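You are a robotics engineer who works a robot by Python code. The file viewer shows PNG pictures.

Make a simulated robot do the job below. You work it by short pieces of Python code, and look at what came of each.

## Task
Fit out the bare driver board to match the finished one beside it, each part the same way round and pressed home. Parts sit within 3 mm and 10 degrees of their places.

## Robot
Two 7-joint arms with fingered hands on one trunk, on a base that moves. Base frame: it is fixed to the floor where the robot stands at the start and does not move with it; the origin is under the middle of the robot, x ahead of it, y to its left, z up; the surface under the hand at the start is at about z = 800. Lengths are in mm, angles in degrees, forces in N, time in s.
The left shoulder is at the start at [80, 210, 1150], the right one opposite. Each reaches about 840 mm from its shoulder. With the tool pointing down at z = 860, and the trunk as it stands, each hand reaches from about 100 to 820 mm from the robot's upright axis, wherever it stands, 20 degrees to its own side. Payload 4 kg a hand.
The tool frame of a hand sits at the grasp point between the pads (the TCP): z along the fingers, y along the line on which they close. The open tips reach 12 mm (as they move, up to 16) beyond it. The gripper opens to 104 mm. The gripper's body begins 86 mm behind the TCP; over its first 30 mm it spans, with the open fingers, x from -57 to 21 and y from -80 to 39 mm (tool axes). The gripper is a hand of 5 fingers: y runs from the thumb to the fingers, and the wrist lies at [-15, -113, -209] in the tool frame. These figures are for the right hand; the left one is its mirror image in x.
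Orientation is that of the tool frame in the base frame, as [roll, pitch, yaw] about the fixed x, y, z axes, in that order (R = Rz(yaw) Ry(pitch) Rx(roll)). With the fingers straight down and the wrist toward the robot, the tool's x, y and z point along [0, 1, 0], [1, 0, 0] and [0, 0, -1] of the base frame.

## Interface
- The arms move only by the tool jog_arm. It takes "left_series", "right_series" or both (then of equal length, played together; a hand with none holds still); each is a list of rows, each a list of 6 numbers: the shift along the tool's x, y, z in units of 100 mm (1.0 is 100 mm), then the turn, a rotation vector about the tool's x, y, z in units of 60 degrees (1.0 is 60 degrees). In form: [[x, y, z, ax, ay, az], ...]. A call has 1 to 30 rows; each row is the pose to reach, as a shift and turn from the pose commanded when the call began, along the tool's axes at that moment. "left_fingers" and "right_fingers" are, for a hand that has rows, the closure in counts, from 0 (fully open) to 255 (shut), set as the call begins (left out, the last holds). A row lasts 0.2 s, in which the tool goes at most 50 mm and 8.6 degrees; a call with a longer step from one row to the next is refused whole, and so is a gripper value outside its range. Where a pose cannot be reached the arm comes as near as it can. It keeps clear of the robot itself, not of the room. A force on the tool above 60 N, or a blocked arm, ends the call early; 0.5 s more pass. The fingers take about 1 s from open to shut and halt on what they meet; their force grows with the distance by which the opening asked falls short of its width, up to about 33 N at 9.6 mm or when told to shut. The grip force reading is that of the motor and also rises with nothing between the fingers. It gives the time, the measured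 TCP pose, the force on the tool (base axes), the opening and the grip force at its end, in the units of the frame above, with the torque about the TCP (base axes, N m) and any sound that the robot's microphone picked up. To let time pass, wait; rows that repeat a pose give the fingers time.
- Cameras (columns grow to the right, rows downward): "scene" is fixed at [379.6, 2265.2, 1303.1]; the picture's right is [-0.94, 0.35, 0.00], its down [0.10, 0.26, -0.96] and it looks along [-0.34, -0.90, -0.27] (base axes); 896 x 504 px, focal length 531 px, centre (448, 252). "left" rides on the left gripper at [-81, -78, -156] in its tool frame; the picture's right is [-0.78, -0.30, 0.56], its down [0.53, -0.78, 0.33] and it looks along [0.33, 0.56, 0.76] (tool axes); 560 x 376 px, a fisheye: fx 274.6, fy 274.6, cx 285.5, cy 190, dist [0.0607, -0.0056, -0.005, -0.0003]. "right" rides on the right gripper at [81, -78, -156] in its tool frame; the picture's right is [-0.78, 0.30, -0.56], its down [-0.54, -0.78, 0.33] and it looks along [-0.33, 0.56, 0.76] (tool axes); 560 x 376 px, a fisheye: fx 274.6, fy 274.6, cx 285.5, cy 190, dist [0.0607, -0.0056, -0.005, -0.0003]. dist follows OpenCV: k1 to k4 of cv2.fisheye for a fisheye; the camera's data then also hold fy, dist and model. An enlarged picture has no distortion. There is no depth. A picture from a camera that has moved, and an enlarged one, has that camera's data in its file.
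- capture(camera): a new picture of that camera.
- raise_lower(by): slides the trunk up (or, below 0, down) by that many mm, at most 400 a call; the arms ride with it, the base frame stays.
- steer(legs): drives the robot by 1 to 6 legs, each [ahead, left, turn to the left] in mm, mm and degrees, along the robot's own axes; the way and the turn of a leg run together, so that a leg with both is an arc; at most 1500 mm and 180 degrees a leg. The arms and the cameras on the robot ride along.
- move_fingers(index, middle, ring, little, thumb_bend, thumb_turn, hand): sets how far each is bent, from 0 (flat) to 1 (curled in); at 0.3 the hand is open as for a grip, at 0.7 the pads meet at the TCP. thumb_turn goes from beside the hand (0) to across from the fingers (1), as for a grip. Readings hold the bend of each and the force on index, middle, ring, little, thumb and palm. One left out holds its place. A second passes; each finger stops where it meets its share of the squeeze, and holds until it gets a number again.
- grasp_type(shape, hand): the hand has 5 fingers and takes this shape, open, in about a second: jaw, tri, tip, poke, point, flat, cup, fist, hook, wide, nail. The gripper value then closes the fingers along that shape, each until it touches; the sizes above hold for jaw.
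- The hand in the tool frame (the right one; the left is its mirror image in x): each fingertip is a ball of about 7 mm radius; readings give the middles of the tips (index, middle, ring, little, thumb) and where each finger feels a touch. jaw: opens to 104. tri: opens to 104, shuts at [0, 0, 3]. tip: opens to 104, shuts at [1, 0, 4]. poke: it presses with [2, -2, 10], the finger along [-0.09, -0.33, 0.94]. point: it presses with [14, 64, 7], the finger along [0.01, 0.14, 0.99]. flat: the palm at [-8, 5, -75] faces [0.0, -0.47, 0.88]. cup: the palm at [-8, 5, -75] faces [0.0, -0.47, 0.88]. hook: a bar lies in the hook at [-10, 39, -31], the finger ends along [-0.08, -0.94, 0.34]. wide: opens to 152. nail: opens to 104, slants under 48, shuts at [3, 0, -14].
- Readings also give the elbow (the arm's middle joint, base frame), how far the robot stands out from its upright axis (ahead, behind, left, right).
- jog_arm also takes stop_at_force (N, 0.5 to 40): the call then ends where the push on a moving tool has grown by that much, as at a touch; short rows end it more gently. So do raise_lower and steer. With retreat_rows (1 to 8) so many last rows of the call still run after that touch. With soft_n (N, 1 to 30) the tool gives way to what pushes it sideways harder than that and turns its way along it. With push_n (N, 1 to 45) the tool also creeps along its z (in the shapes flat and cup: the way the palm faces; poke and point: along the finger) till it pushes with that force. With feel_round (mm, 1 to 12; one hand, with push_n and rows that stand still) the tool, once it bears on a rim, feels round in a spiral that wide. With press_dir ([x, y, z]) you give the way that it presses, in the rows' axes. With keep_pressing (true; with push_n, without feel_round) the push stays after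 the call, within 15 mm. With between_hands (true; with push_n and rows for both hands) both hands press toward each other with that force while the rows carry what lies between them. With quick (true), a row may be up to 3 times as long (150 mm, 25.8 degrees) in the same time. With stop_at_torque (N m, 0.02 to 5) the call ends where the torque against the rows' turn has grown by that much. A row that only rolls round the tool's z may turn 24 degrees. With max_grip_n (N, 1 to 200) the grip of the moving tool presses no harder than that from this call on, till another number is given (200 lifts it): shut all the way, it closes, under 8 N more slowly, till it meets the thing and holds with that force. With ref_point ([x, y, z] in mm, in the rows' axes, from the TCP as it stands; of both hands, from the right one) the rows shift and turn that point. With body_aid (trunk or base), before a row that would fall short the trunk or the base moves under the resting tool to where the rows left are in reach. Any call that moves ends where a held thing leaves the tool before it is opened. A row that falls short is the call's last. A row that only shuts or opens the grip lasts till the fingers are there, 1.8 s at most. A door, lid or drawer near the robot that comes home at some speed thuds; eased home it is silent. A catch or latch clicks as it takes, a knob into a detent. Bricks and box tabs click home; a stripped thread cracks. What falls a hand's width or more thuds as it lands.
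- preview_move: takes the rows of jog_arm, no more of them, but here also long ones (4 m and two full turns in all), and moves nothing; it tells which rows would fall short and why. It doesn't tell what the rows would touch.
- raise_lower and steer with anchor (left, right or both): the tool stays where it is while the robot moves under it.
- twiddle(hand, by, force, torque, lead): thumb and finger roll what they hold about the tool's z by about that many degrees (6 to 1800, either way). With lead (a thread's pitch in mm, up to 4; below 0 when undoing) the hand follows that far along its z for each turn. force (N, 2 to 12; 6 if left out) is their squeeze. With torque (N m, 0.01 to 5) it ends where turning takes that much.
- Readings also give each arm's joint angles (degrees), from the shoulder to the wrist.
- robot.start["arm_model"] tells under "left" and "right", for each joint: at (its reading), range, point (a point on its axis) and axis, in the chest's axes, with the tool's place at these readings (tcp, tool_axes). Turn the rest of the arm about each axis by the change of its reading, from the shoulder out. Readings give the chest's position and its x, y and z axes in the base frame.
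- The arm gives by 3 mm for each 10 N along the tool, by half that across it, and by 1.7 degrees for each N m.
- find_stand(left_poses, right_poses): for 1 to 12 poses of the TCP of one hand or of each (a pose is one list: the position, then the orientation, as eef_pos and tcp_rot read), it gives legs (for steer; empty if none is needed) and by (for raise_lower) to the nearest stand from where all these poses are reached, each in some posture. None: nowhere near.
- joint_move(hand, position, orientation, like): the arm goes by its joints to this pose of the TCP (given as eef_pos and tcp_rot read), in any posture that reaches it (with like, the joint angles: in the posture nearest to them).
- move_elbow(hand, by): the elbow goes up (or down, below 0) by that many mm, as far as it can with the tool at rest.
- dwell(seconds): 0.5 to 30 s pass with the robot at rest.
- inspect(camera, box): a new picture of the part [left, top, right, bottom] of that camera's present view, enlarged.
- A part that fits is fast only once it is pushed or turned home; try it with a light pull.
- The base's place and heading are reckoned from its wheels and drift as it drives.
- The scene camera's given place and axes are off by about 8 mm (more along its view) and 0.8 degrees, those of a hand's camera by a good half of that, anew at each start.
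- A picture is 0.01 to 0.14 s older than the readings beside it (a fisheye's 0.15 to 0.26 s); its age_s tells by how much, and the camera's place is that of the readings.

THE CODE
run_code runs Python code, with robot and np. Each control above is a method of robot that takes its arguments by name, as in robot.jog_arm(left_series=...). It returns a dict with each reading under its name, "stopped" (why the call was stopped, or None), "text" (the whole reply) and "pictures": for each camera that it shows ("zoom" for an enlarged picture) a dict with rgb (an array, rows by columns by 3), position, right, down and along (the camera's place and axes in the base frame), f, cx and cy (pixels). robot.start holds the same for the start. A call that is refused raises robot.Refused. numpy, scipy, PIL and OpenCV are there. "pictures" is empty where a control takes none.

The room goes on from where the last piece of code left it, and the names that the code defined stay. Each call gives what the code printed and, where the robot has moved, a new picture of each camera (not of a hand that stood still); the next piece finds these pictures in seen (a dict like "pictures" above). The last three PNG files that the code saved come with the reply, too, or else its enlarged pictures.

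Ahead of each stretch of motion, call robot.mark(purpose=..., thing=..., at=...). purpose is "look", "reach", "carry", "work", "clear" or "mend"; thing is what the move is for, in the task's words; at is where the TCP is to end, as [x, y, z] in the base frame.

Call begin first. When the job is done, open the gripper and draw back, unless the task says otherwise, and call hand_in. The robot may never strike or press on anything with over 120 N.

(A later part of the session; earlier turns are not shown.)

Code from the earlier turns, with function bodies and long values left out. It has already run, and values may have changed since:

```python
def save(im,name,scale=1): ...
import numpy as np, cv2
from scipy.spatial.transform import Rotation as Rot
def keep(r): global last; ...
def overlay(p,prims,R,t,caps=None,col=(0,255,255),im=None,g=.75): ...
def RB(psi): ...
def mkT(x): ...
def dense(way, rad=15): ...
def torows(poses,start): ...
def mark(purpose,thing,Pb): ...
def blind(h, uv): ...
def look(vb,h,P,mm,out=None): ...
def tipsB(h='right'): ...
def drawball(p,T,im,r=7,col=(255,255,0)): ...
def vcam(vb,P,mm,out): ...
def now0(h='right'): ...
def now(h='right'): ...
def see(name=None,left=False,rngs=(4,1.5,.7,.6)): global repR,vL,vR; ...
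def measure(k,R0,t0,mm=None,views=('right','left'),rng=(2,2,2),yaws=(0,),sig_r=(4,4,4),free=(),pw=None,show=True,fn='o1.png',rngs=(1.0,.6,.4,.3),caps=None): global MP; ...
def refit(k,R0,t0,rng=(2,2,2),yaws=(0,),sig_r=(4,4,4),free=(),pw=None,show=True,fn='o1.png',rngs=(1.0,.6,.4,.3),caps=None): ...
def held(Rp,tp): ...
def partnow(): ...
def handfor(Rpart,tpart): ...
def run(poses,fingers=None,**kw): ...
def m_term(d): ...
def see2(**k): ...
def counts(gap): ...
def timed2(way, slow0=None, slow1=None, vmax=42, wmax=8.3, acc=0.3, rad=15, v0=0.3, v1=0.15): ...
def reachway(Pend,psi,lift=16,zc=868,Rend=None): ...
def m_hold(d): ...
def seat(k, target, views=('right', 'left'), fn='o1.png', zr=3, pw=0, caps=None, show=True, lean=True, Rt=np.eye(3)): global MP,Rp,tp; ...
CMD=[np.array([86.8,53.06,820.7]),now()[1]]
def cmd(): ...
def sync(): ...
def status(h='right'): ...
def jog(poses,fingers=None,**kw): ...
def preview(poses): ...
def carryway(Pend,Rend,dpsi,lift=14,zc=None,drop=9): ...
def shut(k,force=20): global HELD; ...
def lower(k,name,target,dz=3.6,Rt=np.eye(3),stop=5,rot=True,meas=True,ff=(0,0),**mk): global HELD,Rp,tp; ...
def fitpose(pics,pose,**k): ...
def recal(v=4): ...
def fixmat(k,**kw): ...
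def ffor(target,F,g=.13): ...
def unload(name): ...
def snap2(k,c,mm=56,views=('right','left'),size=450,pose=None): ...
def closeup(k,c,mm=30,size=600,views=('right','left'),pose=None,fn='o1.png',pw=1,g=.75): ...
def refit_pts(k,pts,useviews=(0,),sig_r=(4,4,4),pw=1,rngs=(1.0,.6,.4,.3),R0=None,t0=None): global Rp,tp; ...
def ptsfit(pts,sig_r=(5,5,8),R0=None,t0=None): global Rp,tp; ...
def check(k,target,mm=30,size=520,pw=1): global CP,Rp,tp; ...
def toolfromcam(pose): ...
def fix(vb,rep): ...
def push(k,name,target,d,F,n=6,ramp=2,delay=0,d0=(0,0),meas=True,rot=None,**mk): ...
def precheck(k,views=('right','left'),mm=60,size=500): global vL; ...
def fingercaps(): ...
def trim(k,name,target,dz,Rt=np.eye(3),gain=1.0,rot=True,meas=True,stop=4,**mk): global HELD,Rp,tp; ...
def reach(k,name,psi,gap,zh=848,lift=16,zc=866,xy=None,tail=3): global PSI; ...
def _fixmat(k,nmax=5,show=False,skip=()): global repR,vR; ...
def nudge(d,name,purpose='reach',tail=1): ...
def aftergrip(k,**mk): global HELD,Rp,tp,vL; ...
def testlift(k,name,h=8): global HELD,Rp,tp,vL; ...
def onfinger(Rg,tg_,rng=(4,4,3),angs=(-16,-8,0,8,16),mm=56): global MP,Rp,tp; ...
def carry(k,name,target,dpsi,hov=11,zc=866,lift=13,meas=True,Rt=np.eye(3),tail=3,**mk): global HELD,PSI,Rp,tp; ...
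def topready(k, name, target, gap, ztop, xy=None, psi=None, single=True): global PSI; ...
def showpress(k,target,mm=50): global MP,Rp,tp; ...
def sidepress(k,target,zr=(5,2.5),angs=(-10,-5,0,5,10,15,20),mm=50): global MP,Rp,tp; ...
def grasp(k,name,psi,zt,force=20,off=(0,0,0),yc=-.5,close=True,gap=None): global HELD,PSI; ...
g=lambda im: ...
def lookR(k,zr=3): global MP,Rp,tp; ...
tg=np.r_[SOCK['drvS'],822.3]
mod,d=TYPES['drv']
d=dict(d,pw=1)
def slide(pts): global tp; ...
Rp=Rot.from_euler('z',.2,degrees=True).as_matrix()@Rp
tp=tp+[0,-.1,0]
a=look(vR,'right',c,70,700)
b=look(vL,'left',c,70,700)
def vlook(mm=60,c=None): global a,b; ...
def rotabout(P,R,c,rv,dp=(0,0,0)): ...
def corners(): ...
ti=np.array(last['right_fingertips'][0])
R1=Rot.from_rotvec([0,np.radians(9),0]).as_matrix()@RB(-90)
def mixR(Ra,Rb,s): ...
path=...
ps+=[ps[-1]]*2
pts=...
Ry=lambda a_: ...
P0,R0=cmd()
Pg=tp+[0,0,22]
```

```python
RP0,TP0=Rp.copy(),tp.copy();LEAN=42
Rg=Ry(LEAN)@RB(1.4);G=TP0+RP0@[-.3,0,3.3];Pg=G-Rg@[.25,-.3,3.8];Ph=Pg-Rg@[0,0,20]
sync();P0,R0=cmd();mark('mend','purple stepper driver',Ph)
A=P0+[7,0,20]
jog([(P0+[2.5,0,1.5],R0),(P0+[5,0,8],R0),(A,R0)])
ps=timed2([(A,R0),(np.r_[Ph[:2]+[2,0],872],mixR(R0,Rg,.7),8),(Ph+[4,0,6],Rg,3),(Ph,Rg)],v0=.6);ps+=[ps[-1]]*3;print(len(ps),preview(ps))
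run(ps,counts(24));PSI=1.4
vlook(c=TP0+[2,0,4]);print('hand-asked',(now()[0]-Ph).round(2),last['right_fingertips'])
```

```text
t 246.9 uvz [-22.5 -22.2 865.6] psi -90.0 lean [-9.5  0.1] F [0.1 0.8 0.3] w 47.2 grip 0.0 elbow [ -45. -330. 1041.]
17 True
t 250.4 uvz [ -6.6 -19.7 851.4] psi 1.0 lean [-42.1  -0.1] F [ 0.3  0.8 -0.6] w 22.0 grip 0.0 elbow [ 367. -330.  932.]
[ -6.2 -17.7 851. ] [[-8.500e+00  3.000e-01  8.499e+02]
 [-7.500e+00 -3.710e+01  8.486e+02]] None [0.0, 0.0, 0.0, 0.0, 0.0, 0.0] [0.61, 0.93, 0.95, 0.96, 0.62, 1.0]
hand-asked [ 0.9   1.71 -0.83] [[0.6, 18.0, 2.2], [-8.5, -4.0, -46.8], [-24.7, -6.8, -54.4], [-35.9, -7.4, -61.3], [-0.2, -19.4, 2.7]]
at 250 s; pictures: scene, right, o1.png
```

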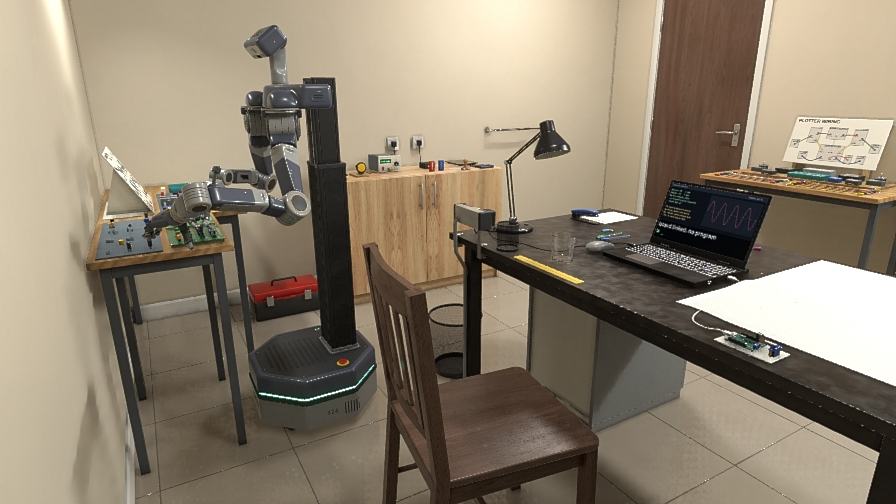

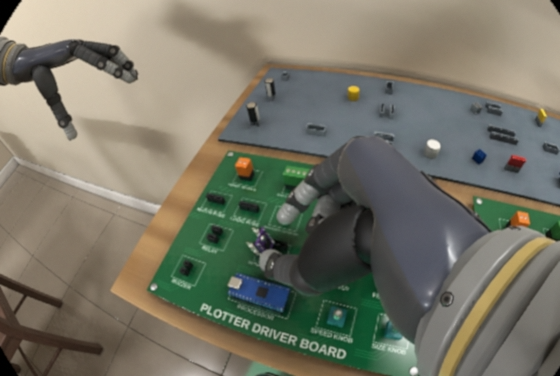

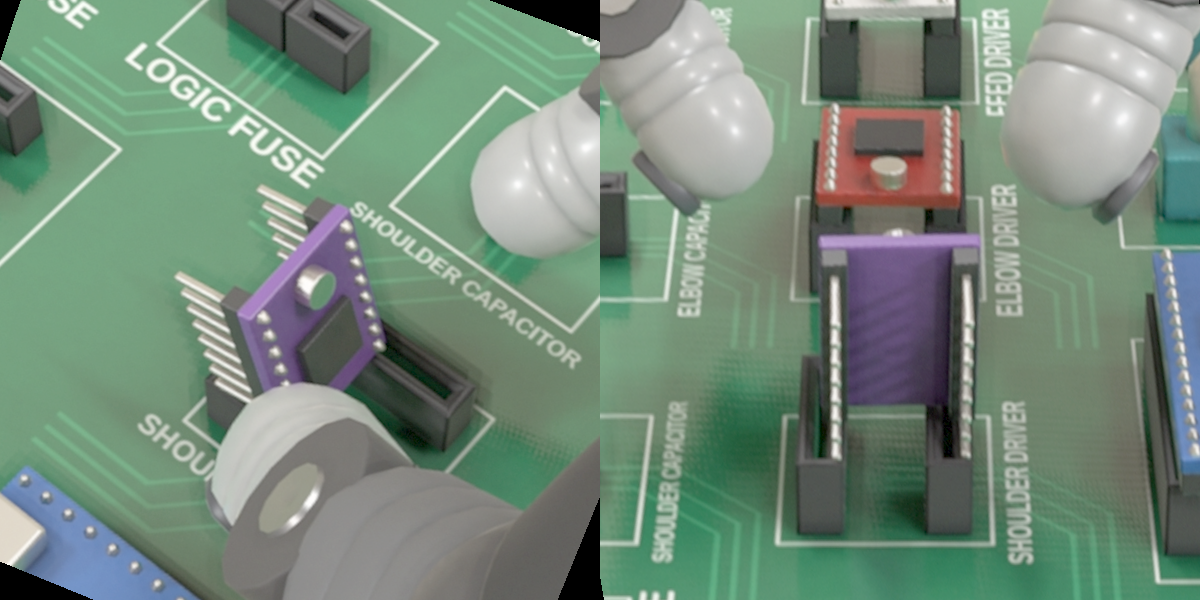

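```python
Rp,tp=measure('drvP',RP0,TP0,rng=(1,1,1),pw=1,fn='o2.png');RP0,TP0=Rp.copy(),tp.copy();print(Rot.from_matrix(Rp).as_euler('YXZ',degrees=True).round(1))
G=TP0+RP0@[-.3,0,3.2];Pg=G-Rg@[.25,-.6,3.3]
sync();P0,R0=cmd();ps=timed2([(P0,R0),(Pg-Rg@[0,0,14],Rg,2),(Pg,Rg)],vmax=6,acc=.45,v0=.5,v1=.25);ps+=[ps[-1]]*2
mark('mend','purple stepper driver',Pg);jog(ps,stop_at_force=3)
vlook(c=TP0+[2,0,2]);print('hand-asked',(now()[0]-Pg).round(2));print('tips in part',((tipsB()[[0,4]]-TP0)@RP0).round(1))
```

```text
fit n [299, 359] mad [0.07, 0.07] {}
drvP at [-25.35 -19.93 832.56] yaw,lean [ 2.26 75.64  2.02] vs guess [ 0.94 -0.14 -0.42]
[75.8 -2.   0.6]
t 252.0 uvz [-19.3 -17.9 834.1] psi 1.0 lean [-41.8  -0.1] F [-0.9  0.2 -0.6] w 22.0 grip 0.2 elbow [ 357. -329.  928.]
[-19.5 -18.4 835.6] [[-2.170e+01 -5.000e-01  8.347e+02]
 [-2.070e+01 -3.780e+01  8.331e+02]] None [0.0, 0.0, 0.0, 0.0, 0.0, 0.0] [0.61, 0.93, 0.95, 0.96, 0.62, 1.0]
hand-asked [ 0.48  0.77 -0.3 ]
tips in part [[ -1.   19.3   4.7]
 [  0.4 -18.1   4. ]]
at 252 s; pictures: scene, right, o2.png, o1.png
```

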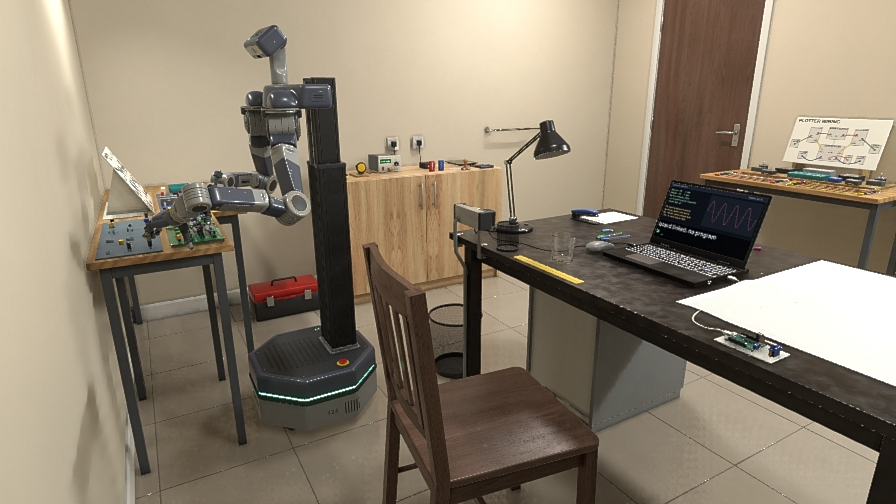

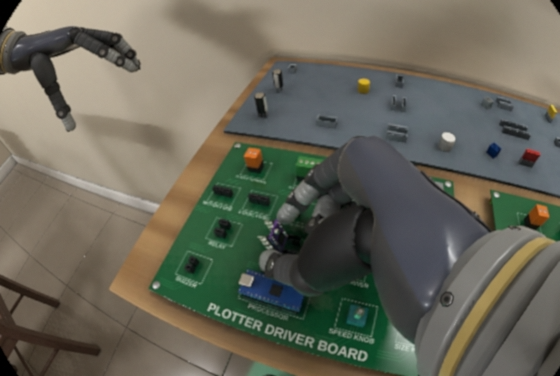

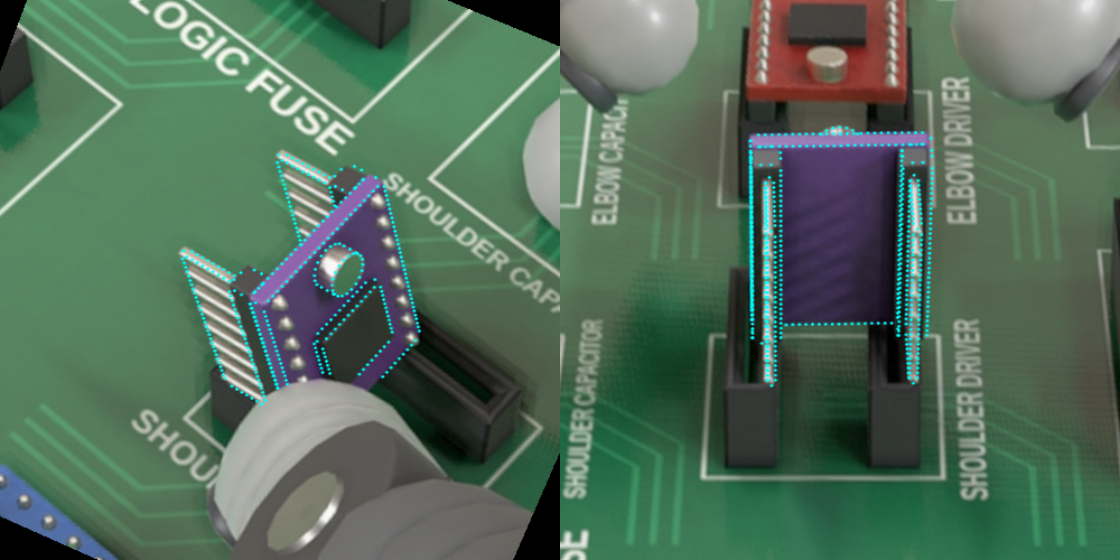

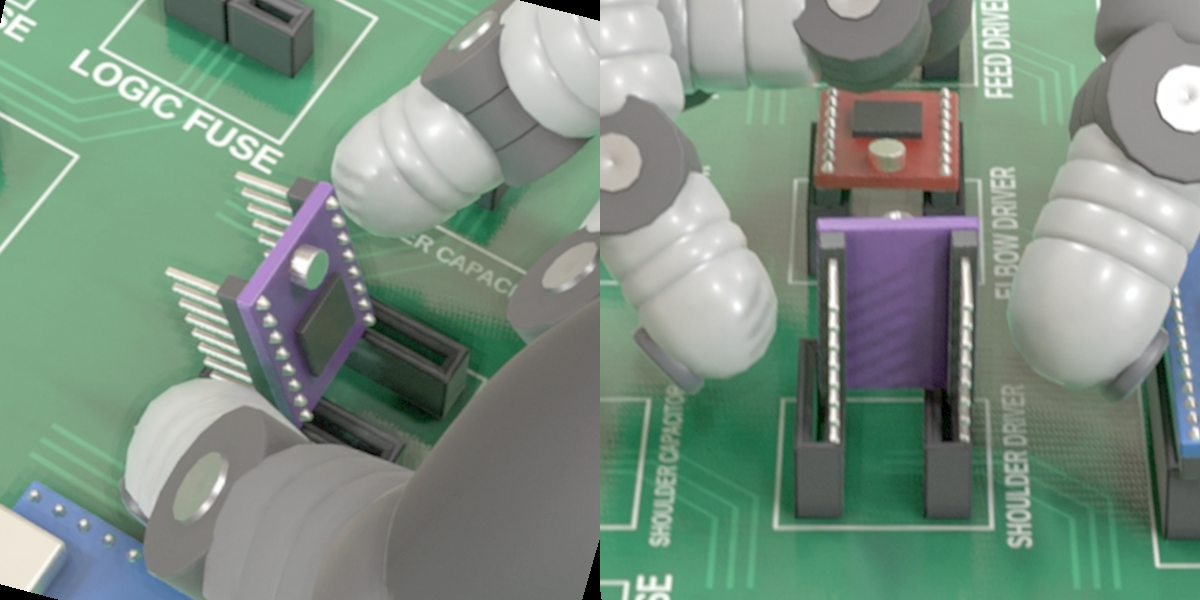

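```python
sync();P0,R0=cmd();P1=P0+[-.6,-.5,0];jog([(P1,R0)]*3,255,max_grip_n=18);print(last.get('right_touch'),last['right_fingertips'][0],last['right_fingertips'][4])
jog([(P1,R0)]*2) if last['right_gripper_force']<14 else None
see2(left=True);sync();Rp,tp=measure('drvP',RP0,TP0+[.5,0,.5],rng=(1.6,1.6,1.6),pw=1,yaws=[(0,0,0),(0,5,0),(0,-5,0),(0,10,0)]);HELD=held(Rp,tp)
print(Rot.from_matrix(Rp).as_euler('YXZ',degrees=True).round(1),'tips in part',((tipsB()[[0,4]]-tp)@Rp).round(1))
```

```text
t 253.7 uvz [-19.8 -20.6 837.4] psi 1.1 lean [-41.7   0. ] F [-0.1  1.1 -0.2] w 11.8 grip 18.0 elbow [ 354. -331.  926.]
[[-0.3, 9.4, 2.9], None, None, None, [-0.4, -6.4, 2.8]] [1.0, 12.8, 3.6] [0.7, -12.2, 2.7]
  fit n [208, 253] mad [0.07, 0.07] {}
drvP at [-25.85 -18.86 832.92] yaw,lean [ 6.16 72.85  3.55] vs guess [-1.    1.07 -0.14]
[73.2 -3.5  1.8] tips in part [[  0.2  12.3   3. ]
 [ -0.3 -12.7   2.7]]
at 254 s; pictures: scene, right, o1.png
```

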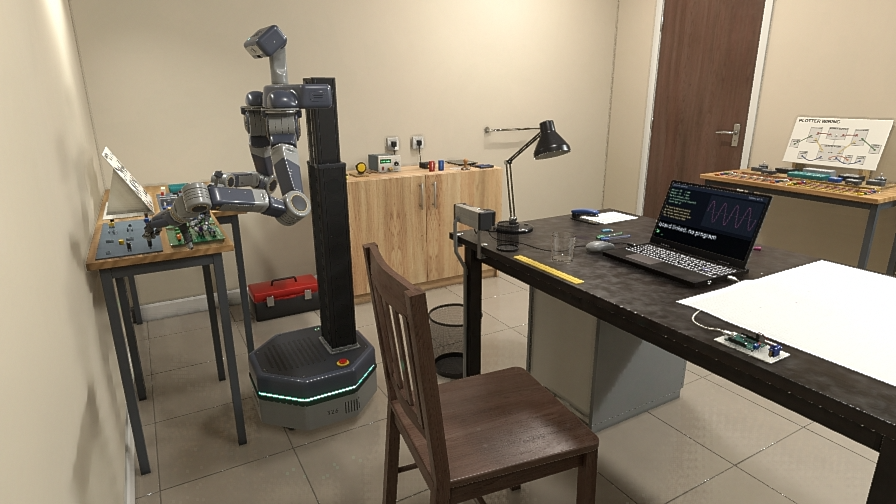

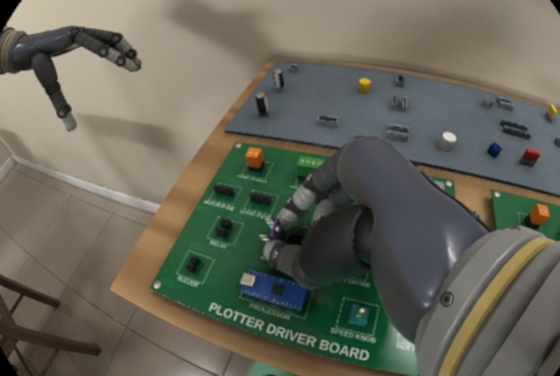

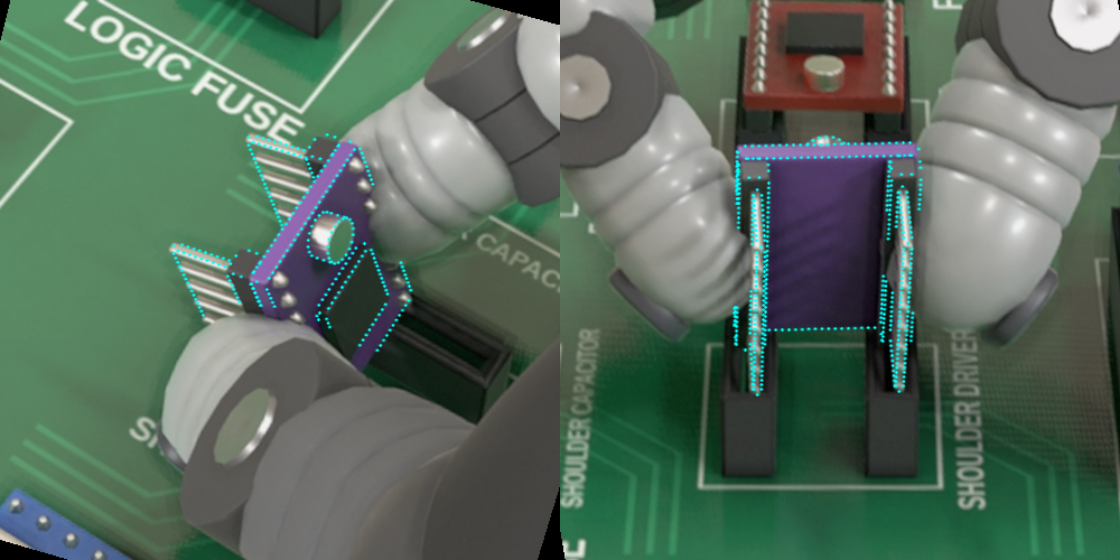

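```python
P0,R0=cmd();Pe,Re=handfor(np.eye(3),tg+[0,0,10]);print(Pe.round(1),np.degrees(np.arcsin(Re[:2,2])).round(1))
way=[(P0,R0),(P0+[0,0,6],R0,2),((P0+Pe)/2+[0,0,8],mixR(R0,Re,.5),3),(Pe+[0,0,5],mixR(R0,Re,.95),2),(Pe,Re)]
ps=timed2(way,slow0=(3,3),slow1=(3,2.5),wmax=7.5);ps+=[ps[-1]]*3;print(len(ps),preview(ps))
mark('mend','purple stepper driver',Pe);run(ps)
see2(left=True);sync();Rp,tp=measure('drvP',*partnow(),pw=1,yaws=[(0,0,0),(0,4,0),(0,-4,0)]);print('error to socket',(tp-tg).round(2),'hand-asked',(now()[0]-Pe).round(2),'tips in part',((tipsB()[[0,4]]-tp)@Rp).round(1))
```

```text
[-21.  -19.  838.3] [31.6  2.1]
17 True
t 257.3 uvz [-21.7 -17.9 839. ] psi -0.3 lean [31.6  2.2] F [ 0.2 -0.3 -0.3] w 11.7 grip 18.2 elbow [ 105. -311.  911.]
  fit n [211, 246] mad [0.05, 0.07] {}
drvP at [-21.96 -18.74 833.02] yaw,lean [-2.32  0.78 -1.39] vs guess [-0.6   0.31 -0.84]
error to socket [-1.96 -0.39 10.72] hand-asked [-1.37 -0.69  1.55] tips in part [[  0.2  12.1   3.6]
 [ -0.2 -12.9   3.2]]
at 257 s; pictures: scene, right, o1.png
```

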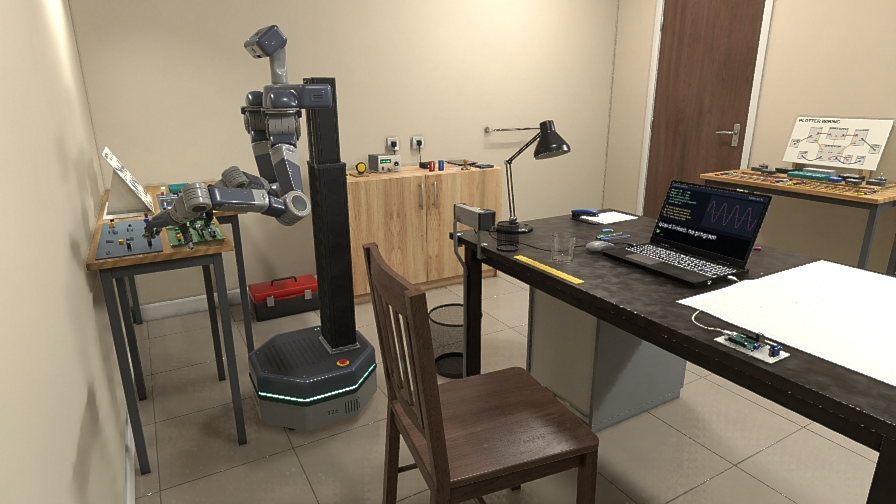

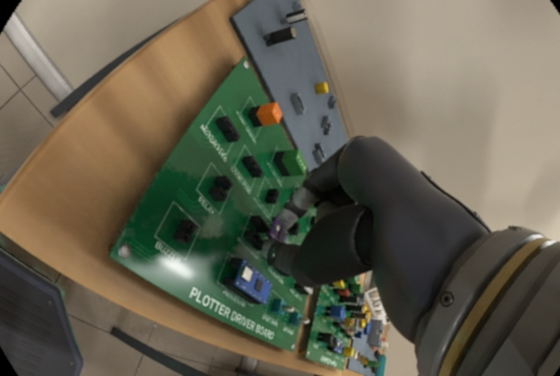

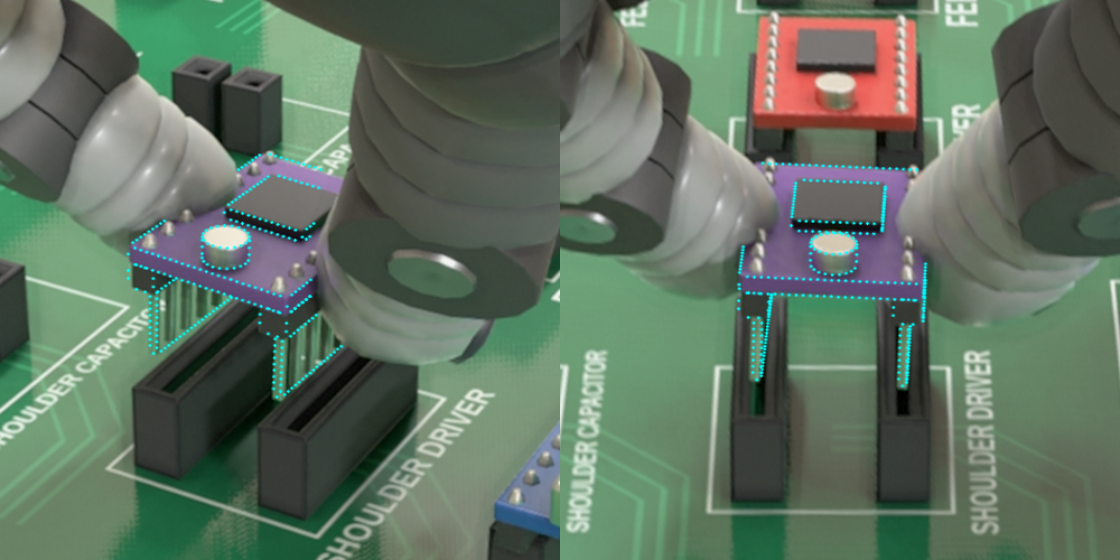

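```python
trim('drvP','purple stepper driver',tg,8.0,pw=1,stop=3)
```

```text
t 258.5 uvz [-22.  -19.4 836.5] psi 1.8 lean [32.2  2.4] F [ 0.4 -0.7  1. ] w 11.6 grip 17.4 elbow [ 112. -312.  906.]
  fit n [203, 219] mad [0.06, 0.06] {}
drvP at [-19.29 -18.27 829.98] yaw,lean [1.14 1.46 0.97] vs guess [ 0.24 -0.12  0.44]
error to socket [0.71 0.08 7.68] hand-asked [ 0.49  0.16 -0.77] asked move [ 1.9   0.54 -2.7 ] in hand [2.83 0.53 5.79]
at 259 s; pictures: scene, right, o1.png
```

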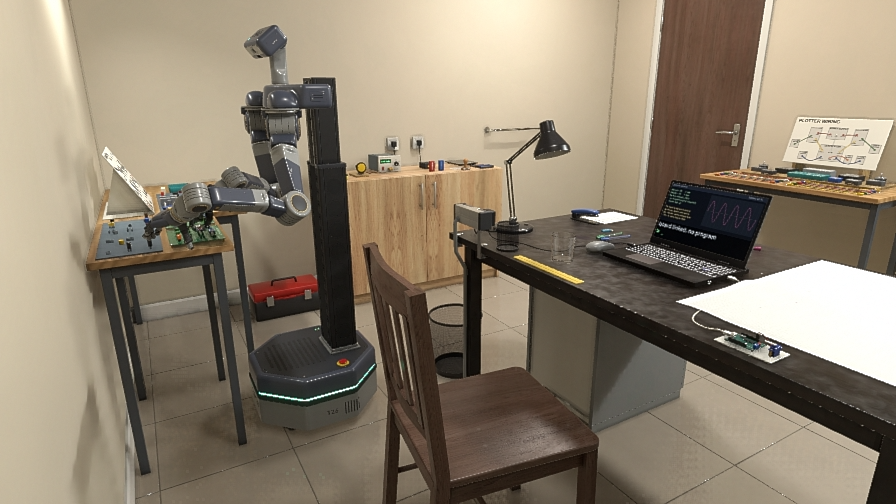

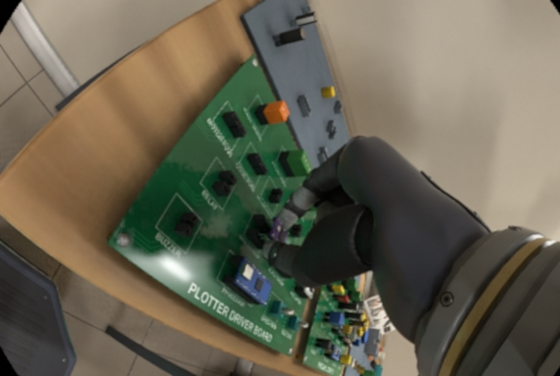

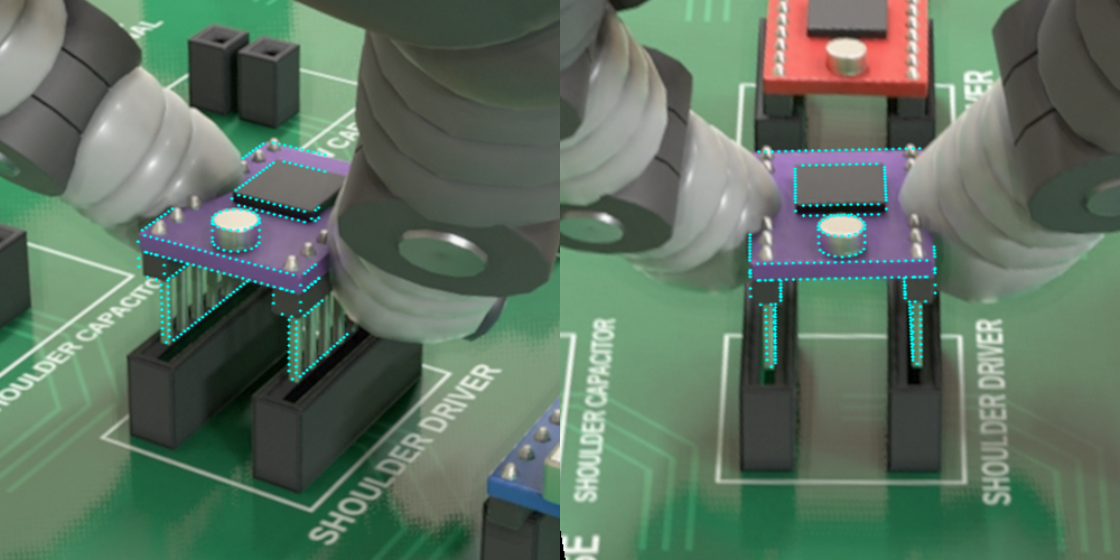

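```python
sync();HELD=held(Rp,tp);P0,R0=cmd();ff=np.r_[ffor(tg,4,.11),0];Q=Rot.from_euler('xyz',[.5,-.7,-.8],degrees=True).as_matrix()
c=tp+[0,0,-7];P1,R1=c+Q@(P0-c)+[-.5,-.15,0],Q@R0
ps=[(P1+ff*np.clip((z-1.5)/3,0,1)+[0,0,-z],R1) for z in (.3,.9,1.8,2.8,3.8,4.8,5.8,6.6,6.6,6.6)]
mark('work','purple stepper driver',P0-[0,0,4.5]);jog(ps,stop_at_force=9);print(last.get('right_mean force'),last.get('right_touch'))
see2(left=True);Rp,tp=measure('drvP',np.eye(3),tg+[0,0,4.5],rng=(1,.6,2.5),pw=1,yaws=[(0,a_,0) for a_ in (-10,-5,0,5,10)]);print('error',(tp-tg).round(2),'tips in part',((tipsB()[[0,4]]-tp)@Rp).round(1))
```

```text
t 260.7 uvz [-19.2 -19.2 831.4] psi 0.9 lean [33.1  2.3] F [ 0.7 -0.4  5.2] w 11.7 grip 17.9 elbow [ 106. -308.  906.]
[-0.44, -0.63, 5.31] [[0.1, 8.5, 3.3], None, None, None, [-1.4, -6.0, 1.4]]
  fit n [225, 226] mad [0.05, 0.06] {}
drvP at [-19.64 -18.2  828.14] yaw,lean [ 1.78 -0.7   1.54] vs guess [0.36 0.15 1.34]
error [0.36 0.15 5.84] tips in part [[  0.   11.8   0.7]
 [  1.6 -12.1   0.7]]
at 261 s; pictures: scene, right, o1.png
```

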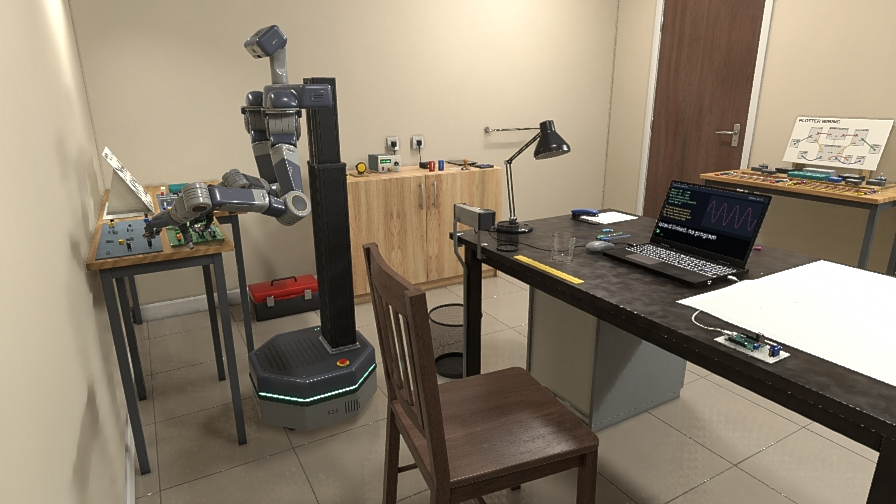

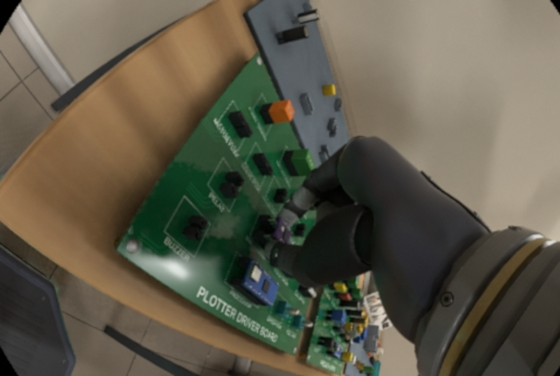

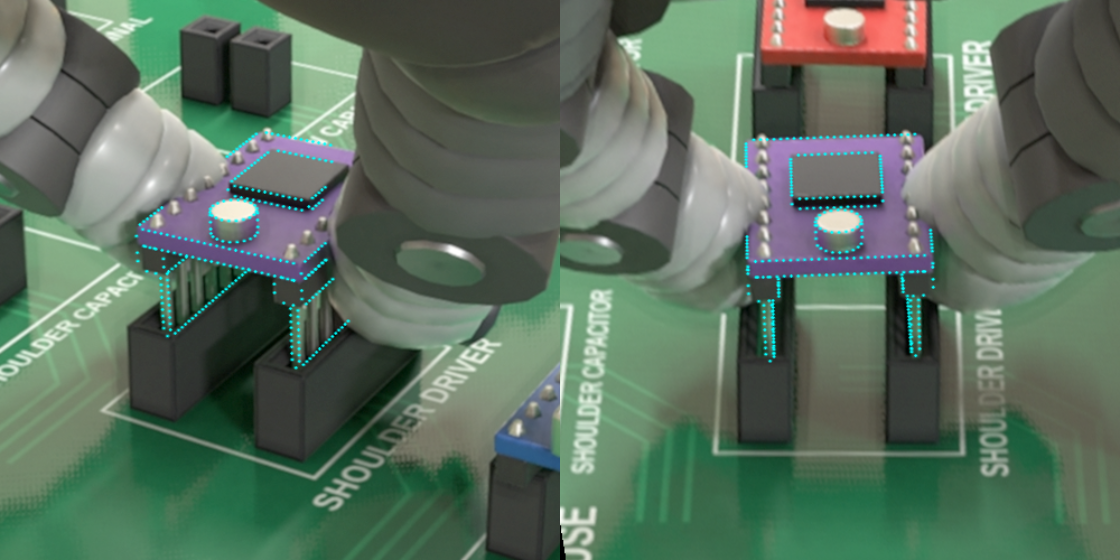

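```python
P,R=cmd();mark('work','purple stepper driver',P+[0,0,2]);jog([(P+[0,0,1.2],R)]+[(P+[0,0,2],R)]*4,counts(23))
see2(left=True);Rp,tp=measure('drvP',np.eye(3),tg+[0,0,5.5],rng=(1,.6,1.5),pw=1,yaws=[(0,a_,0) for a_ in (-20,-15,-10,-5,0,5,10,15,20)]);print('error',(tp-tg).round(2),'tips in part',((tipsB()[[0,4]]-tp)@Rp).round(1))
```

```text
t 262.2 uvz [-22.2 -19.8 829.9] psi 1.1 lean [33.1  2.5] F [-0.2 -0.3 -0.4] w 23.0 grip 0.0 elbow [ 106. -308.  906.]
  fit n [376, 275] mad [0.06, 0.05] {}
drvP at [-19.35 -18.11 828.03] yaw,lean [1.57 0.48 1.52] vs guess [0.65 0.24 0.23]
error [0.65 0.24 5.73] tips in part [[  0.7  16.8  -0.1]
 [ -0.2 -19.5  -1.5]]
at 262 s; pictures: scene, right, o1.png
```

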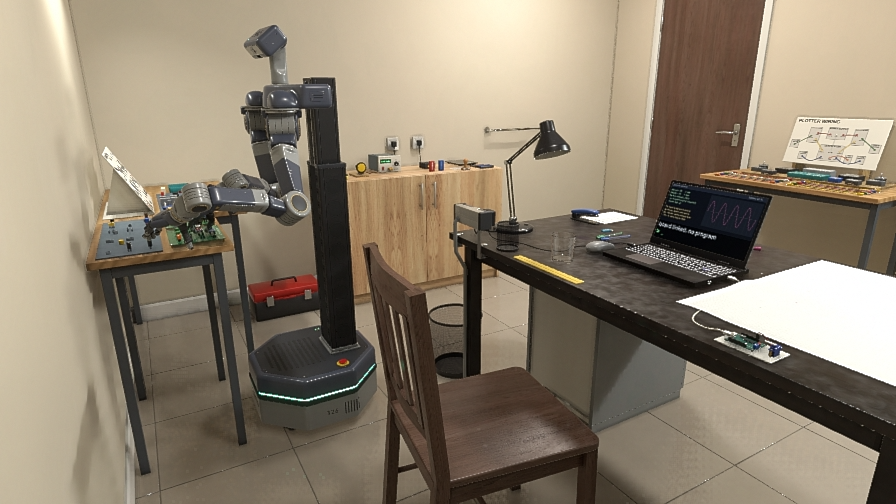

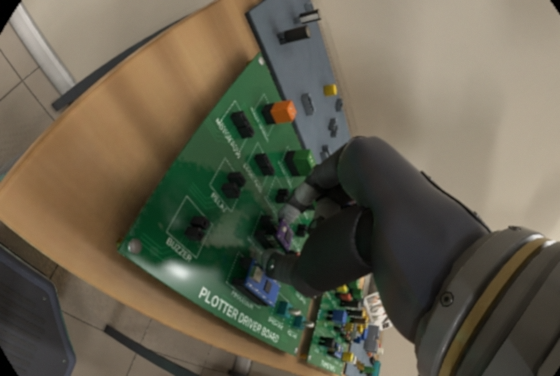

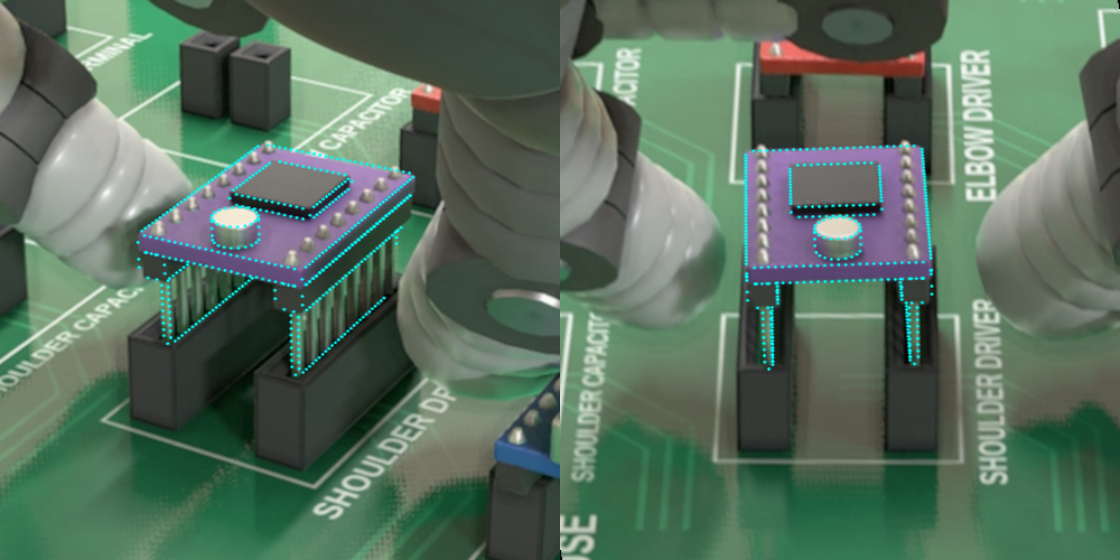

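```python
sync();P0,R0=cmd();A=P0+[0,1.,21];Ph=np.r_[tg[:2],850.5]-RB(-90)@[0,-.5,0];mark('work','purple stepper driver',Ph-[0,0,5])
jog([(P0+[0,.8,2],R0),(P0+[0,1,7],R0),(P0+[0,1,14],R0),(A,R0)])
ps=timed2([(A,R0),((A+Ph)/2+[0,0,7],mixR(R0,RB(-90),.5),4),(Ph+[0,0,2],mixR(R0,RB(-90),.95),1),(Ph,RB(-90))],v0=.6,v1=.3);ps+=[ps[-1]]*3;print(len(ps),preview(ps))
jog(ps,255,max_grip_n=8);PSI=-90
lookR('drvP',5);sync();print('hand-asked',(now()[0]-Ph).round(2))
```

```text
t 263.5 uvz [-20.3 -17.6 853.2] psi 1.0 lean [33.   2.4] F [-0.2  0.2 -0.2] w 23.0 grip 0.0 elbow [ 101. -307.  912.]
17 True
t 266.9 uvz [-20.  -18.  851.5] psi -89.9 lean [-0.1 -0.2] F [ 0.7  0.8 -0.5] w 0.0 grip 7.7 elbow [ -43. -317. 1030.]
[-18.6 -18.3 851.3] [[-15.5 -15.8 847.1]
 [-25.8 -19.5 849.2]] None [0.1, 0.0, 0.1, 0.0, 0.1, 0.1]
  fit n [283, 248] mad [0.03, 0.05] {}
drvP at [-19.58 -18.16 828.22] yaw,lean [1.67 0.35 1.75] vs guess [0.42 0.19 0.92]
error [0.42 0.19 5.92]
hand-asked [0.86 0.02 0.77]
at 267 s; pictures: scene, right, o1.png
```

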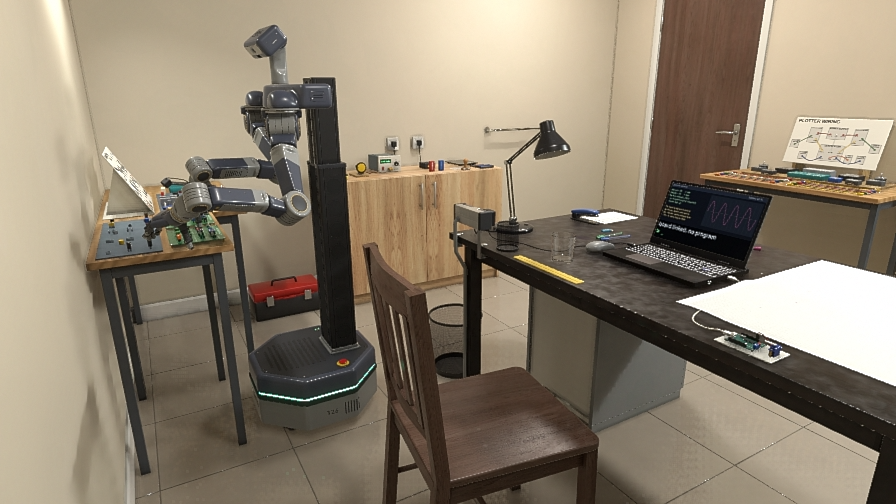

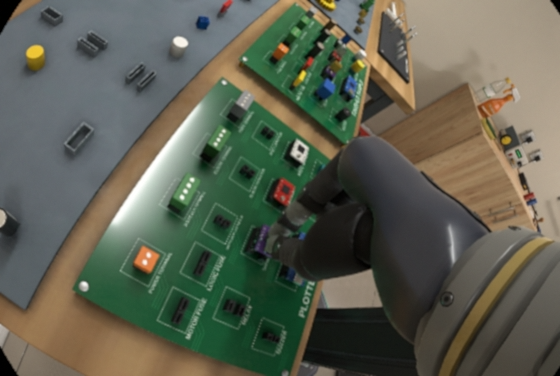

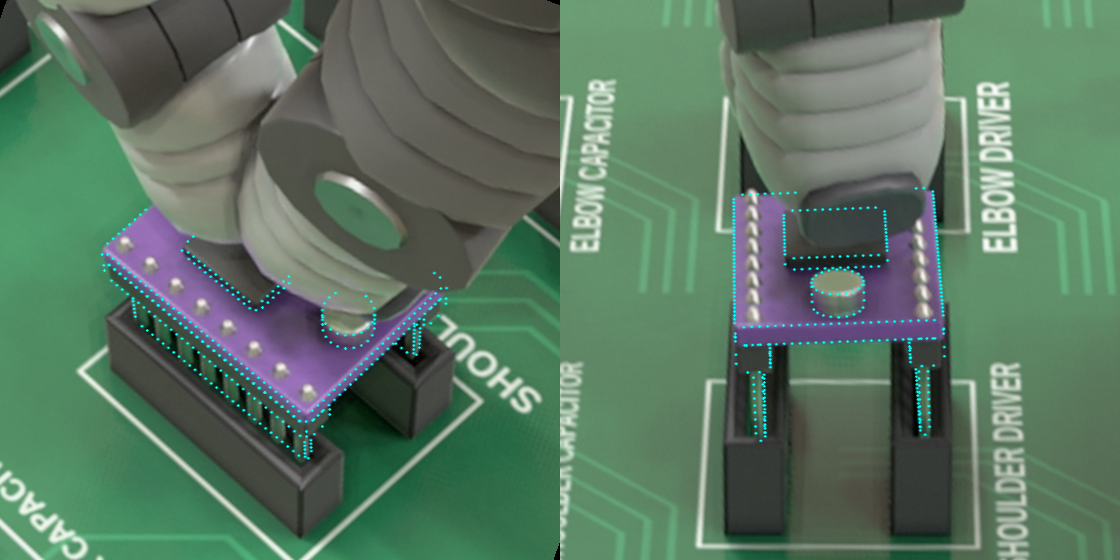

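```python
push('drvP','purple stepper driver',tg,ffor(tg,10,.11),10,n=10,ramp=3,delay=2,d0=(.4,-.6),meas=False);lookR('drvP',3.5)
```

```text
t 269.1 uvz [-17.7 -19.9 844.8] psi -89.8 lean [-0.1  0.1] F [-1.1  1.4  9.3] w 0.0 grip 7.8 elbow [ -38. -323. 1028.]
mean F [-0.7  1.6  9.6]
[-18.3 -18.8 843.7] [[-16.  -16.3 839.8]
 [-25.5 -20.  841.6]] None [0.1, 0.1, 0.0, 0.1, 0.0, 0.0]
  fit n [260, 249] mad [0.04, 0.05] {}
drvP at [-20.64 -18.02 826.38] yaw,lean [ 1.28 -8.15  3.23] vs guess [-0.64  0.33  0.58]
error [-0.64  0.33  4.08]
at 269 s; pictures: scene, right, o1.png
```

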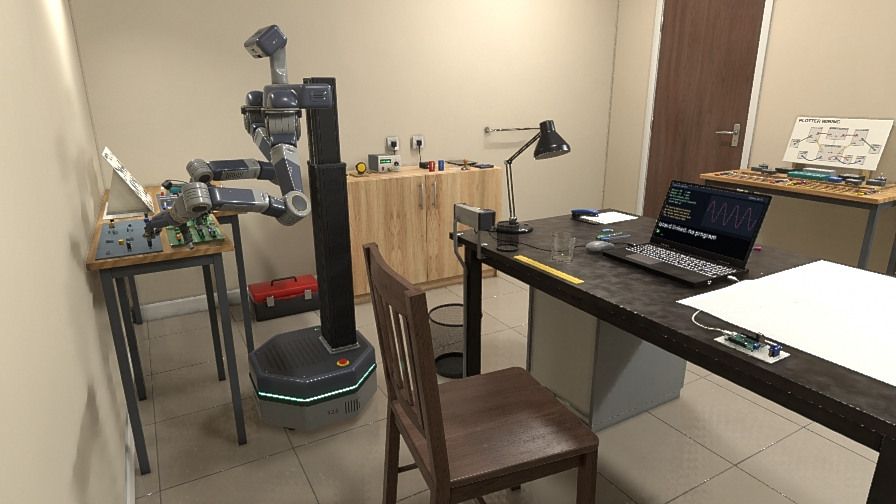

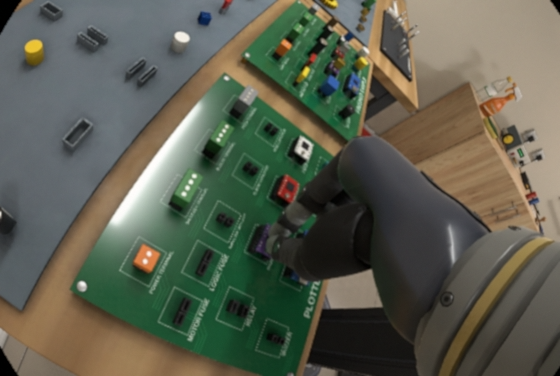

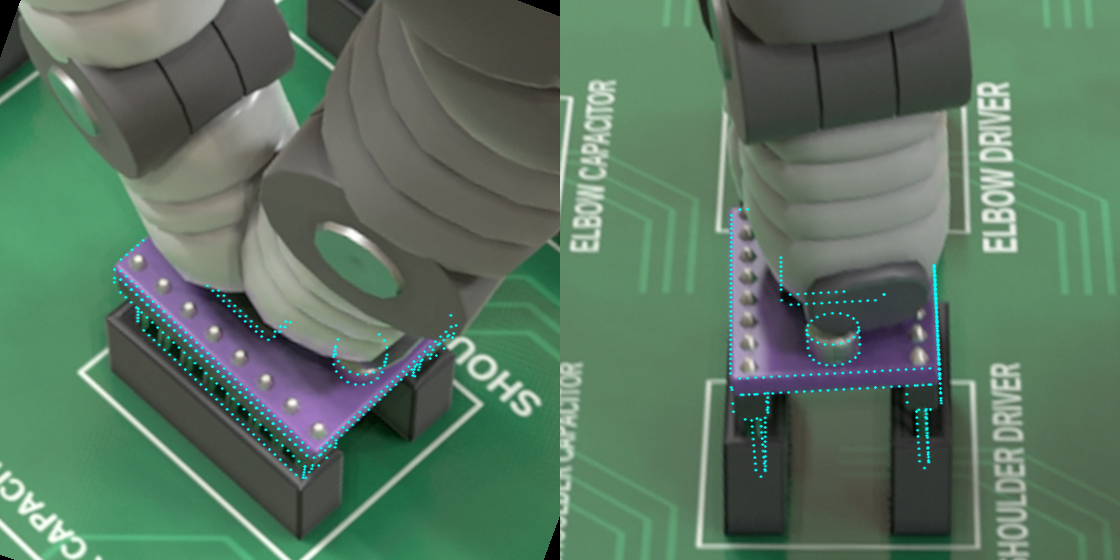

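```python
push('drvP','purple stepper driver',tg,ffor(tg,10,.11),20,n=11,ramp=3,delay=0,d0=(.4,-.4),meas=False);lookR('drvP',1.5)
```

```text
t 271.5 uvz [-16.7 -17.1 839.4] psi -89.9 lean [-0.3  0.3] F [-3.5  1.3 21. ] w 0.0 grip 7.6 elbow [ -39. -321. 1023.]
   !! ['heard: snap']
mean F [-2.6  1.8 19.2]
[-17.8 -19.7 840.4] [[-15.5 -17.2 836.5]
 [-25.4 -19.2 837.6]] [None, None, None, None, [2.0, -8.2, 10.0]] [0.0, 0.0, 0.0, 0.0, 27.4, 0.1]
  fit n [249, 239] mad [0.11, 0.04] {}
drvP at [-20.38 -18.29 823.77] yaw,lean [ -0.13 -10.72   1.02] vs guess [-0.38  0.06 -0.03]
error [-0.38  0.06  1.47]
at 272 s; pictures: scene, right, o1.png
```

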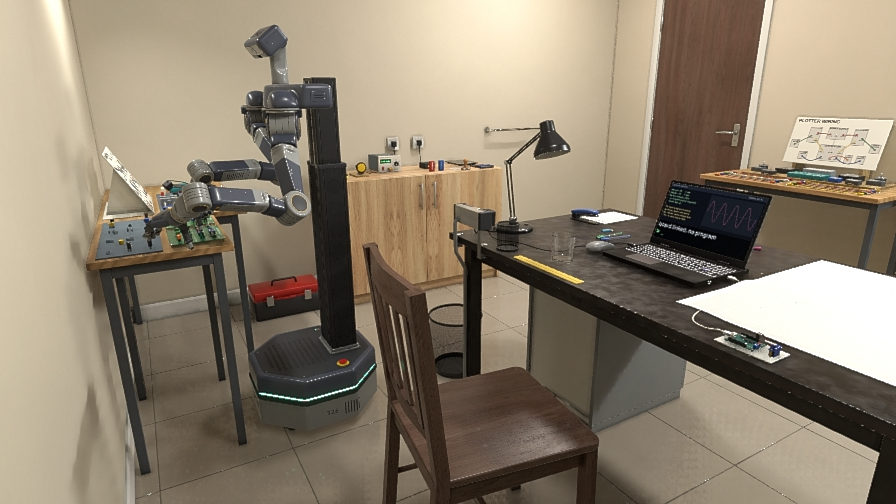

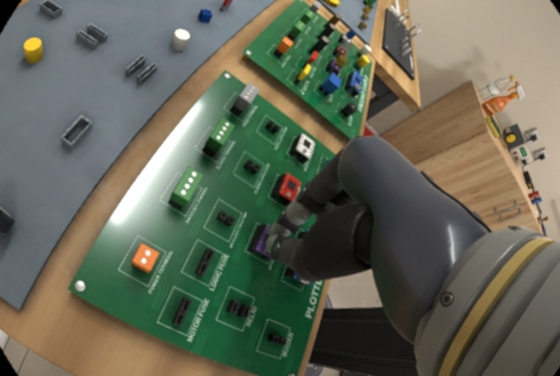

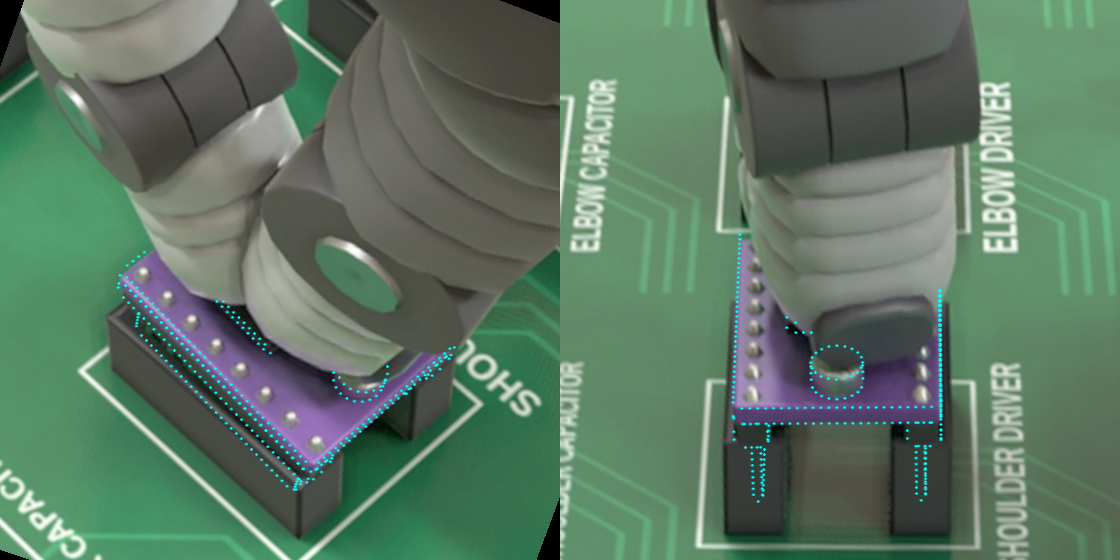

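```python
P,R=now();mark('clear','purple stepper driver',P+[0,0,4]);jog([(np.r_[(P[:2]+CMD[0][:2])/2,CMD[0][2]+6],CMD[1]),(P+[0,0,2],CMD[1]),(P+[0,0,4],CMD[1]),(P+[0,0,4],CMD[1]),(P+[0,0,4],CMD[1])]);lookR('drvP',1.5)
```

```text
t 272.6 uvz [-17.4 -19.9 847.7] psi -90.0 lean [-0.1 -0.4] F [0.8 0.1 0.7] w 0.0 grip 7.9 elbow [ -39. -319. 1027.]
[-17.5 -20.3 847. ] [[-15.3 -17.8 843.1]
 [-24.6 -20.5 844.3]] None [0.0, 0.0, 0.0, 0.1, 0.0, 0.0]
  fit n [309, 273] mad [0.04, 0.04] {}
drvP at [-20.19 -18.28 823.29] yaw,lean [ 0.21 -4.59  1.31] vs guess [-0.19  0.07 -0.51]
error [-0.19  0.07  0.99]
at 273 s; pictures: scene, right, o1.png
```

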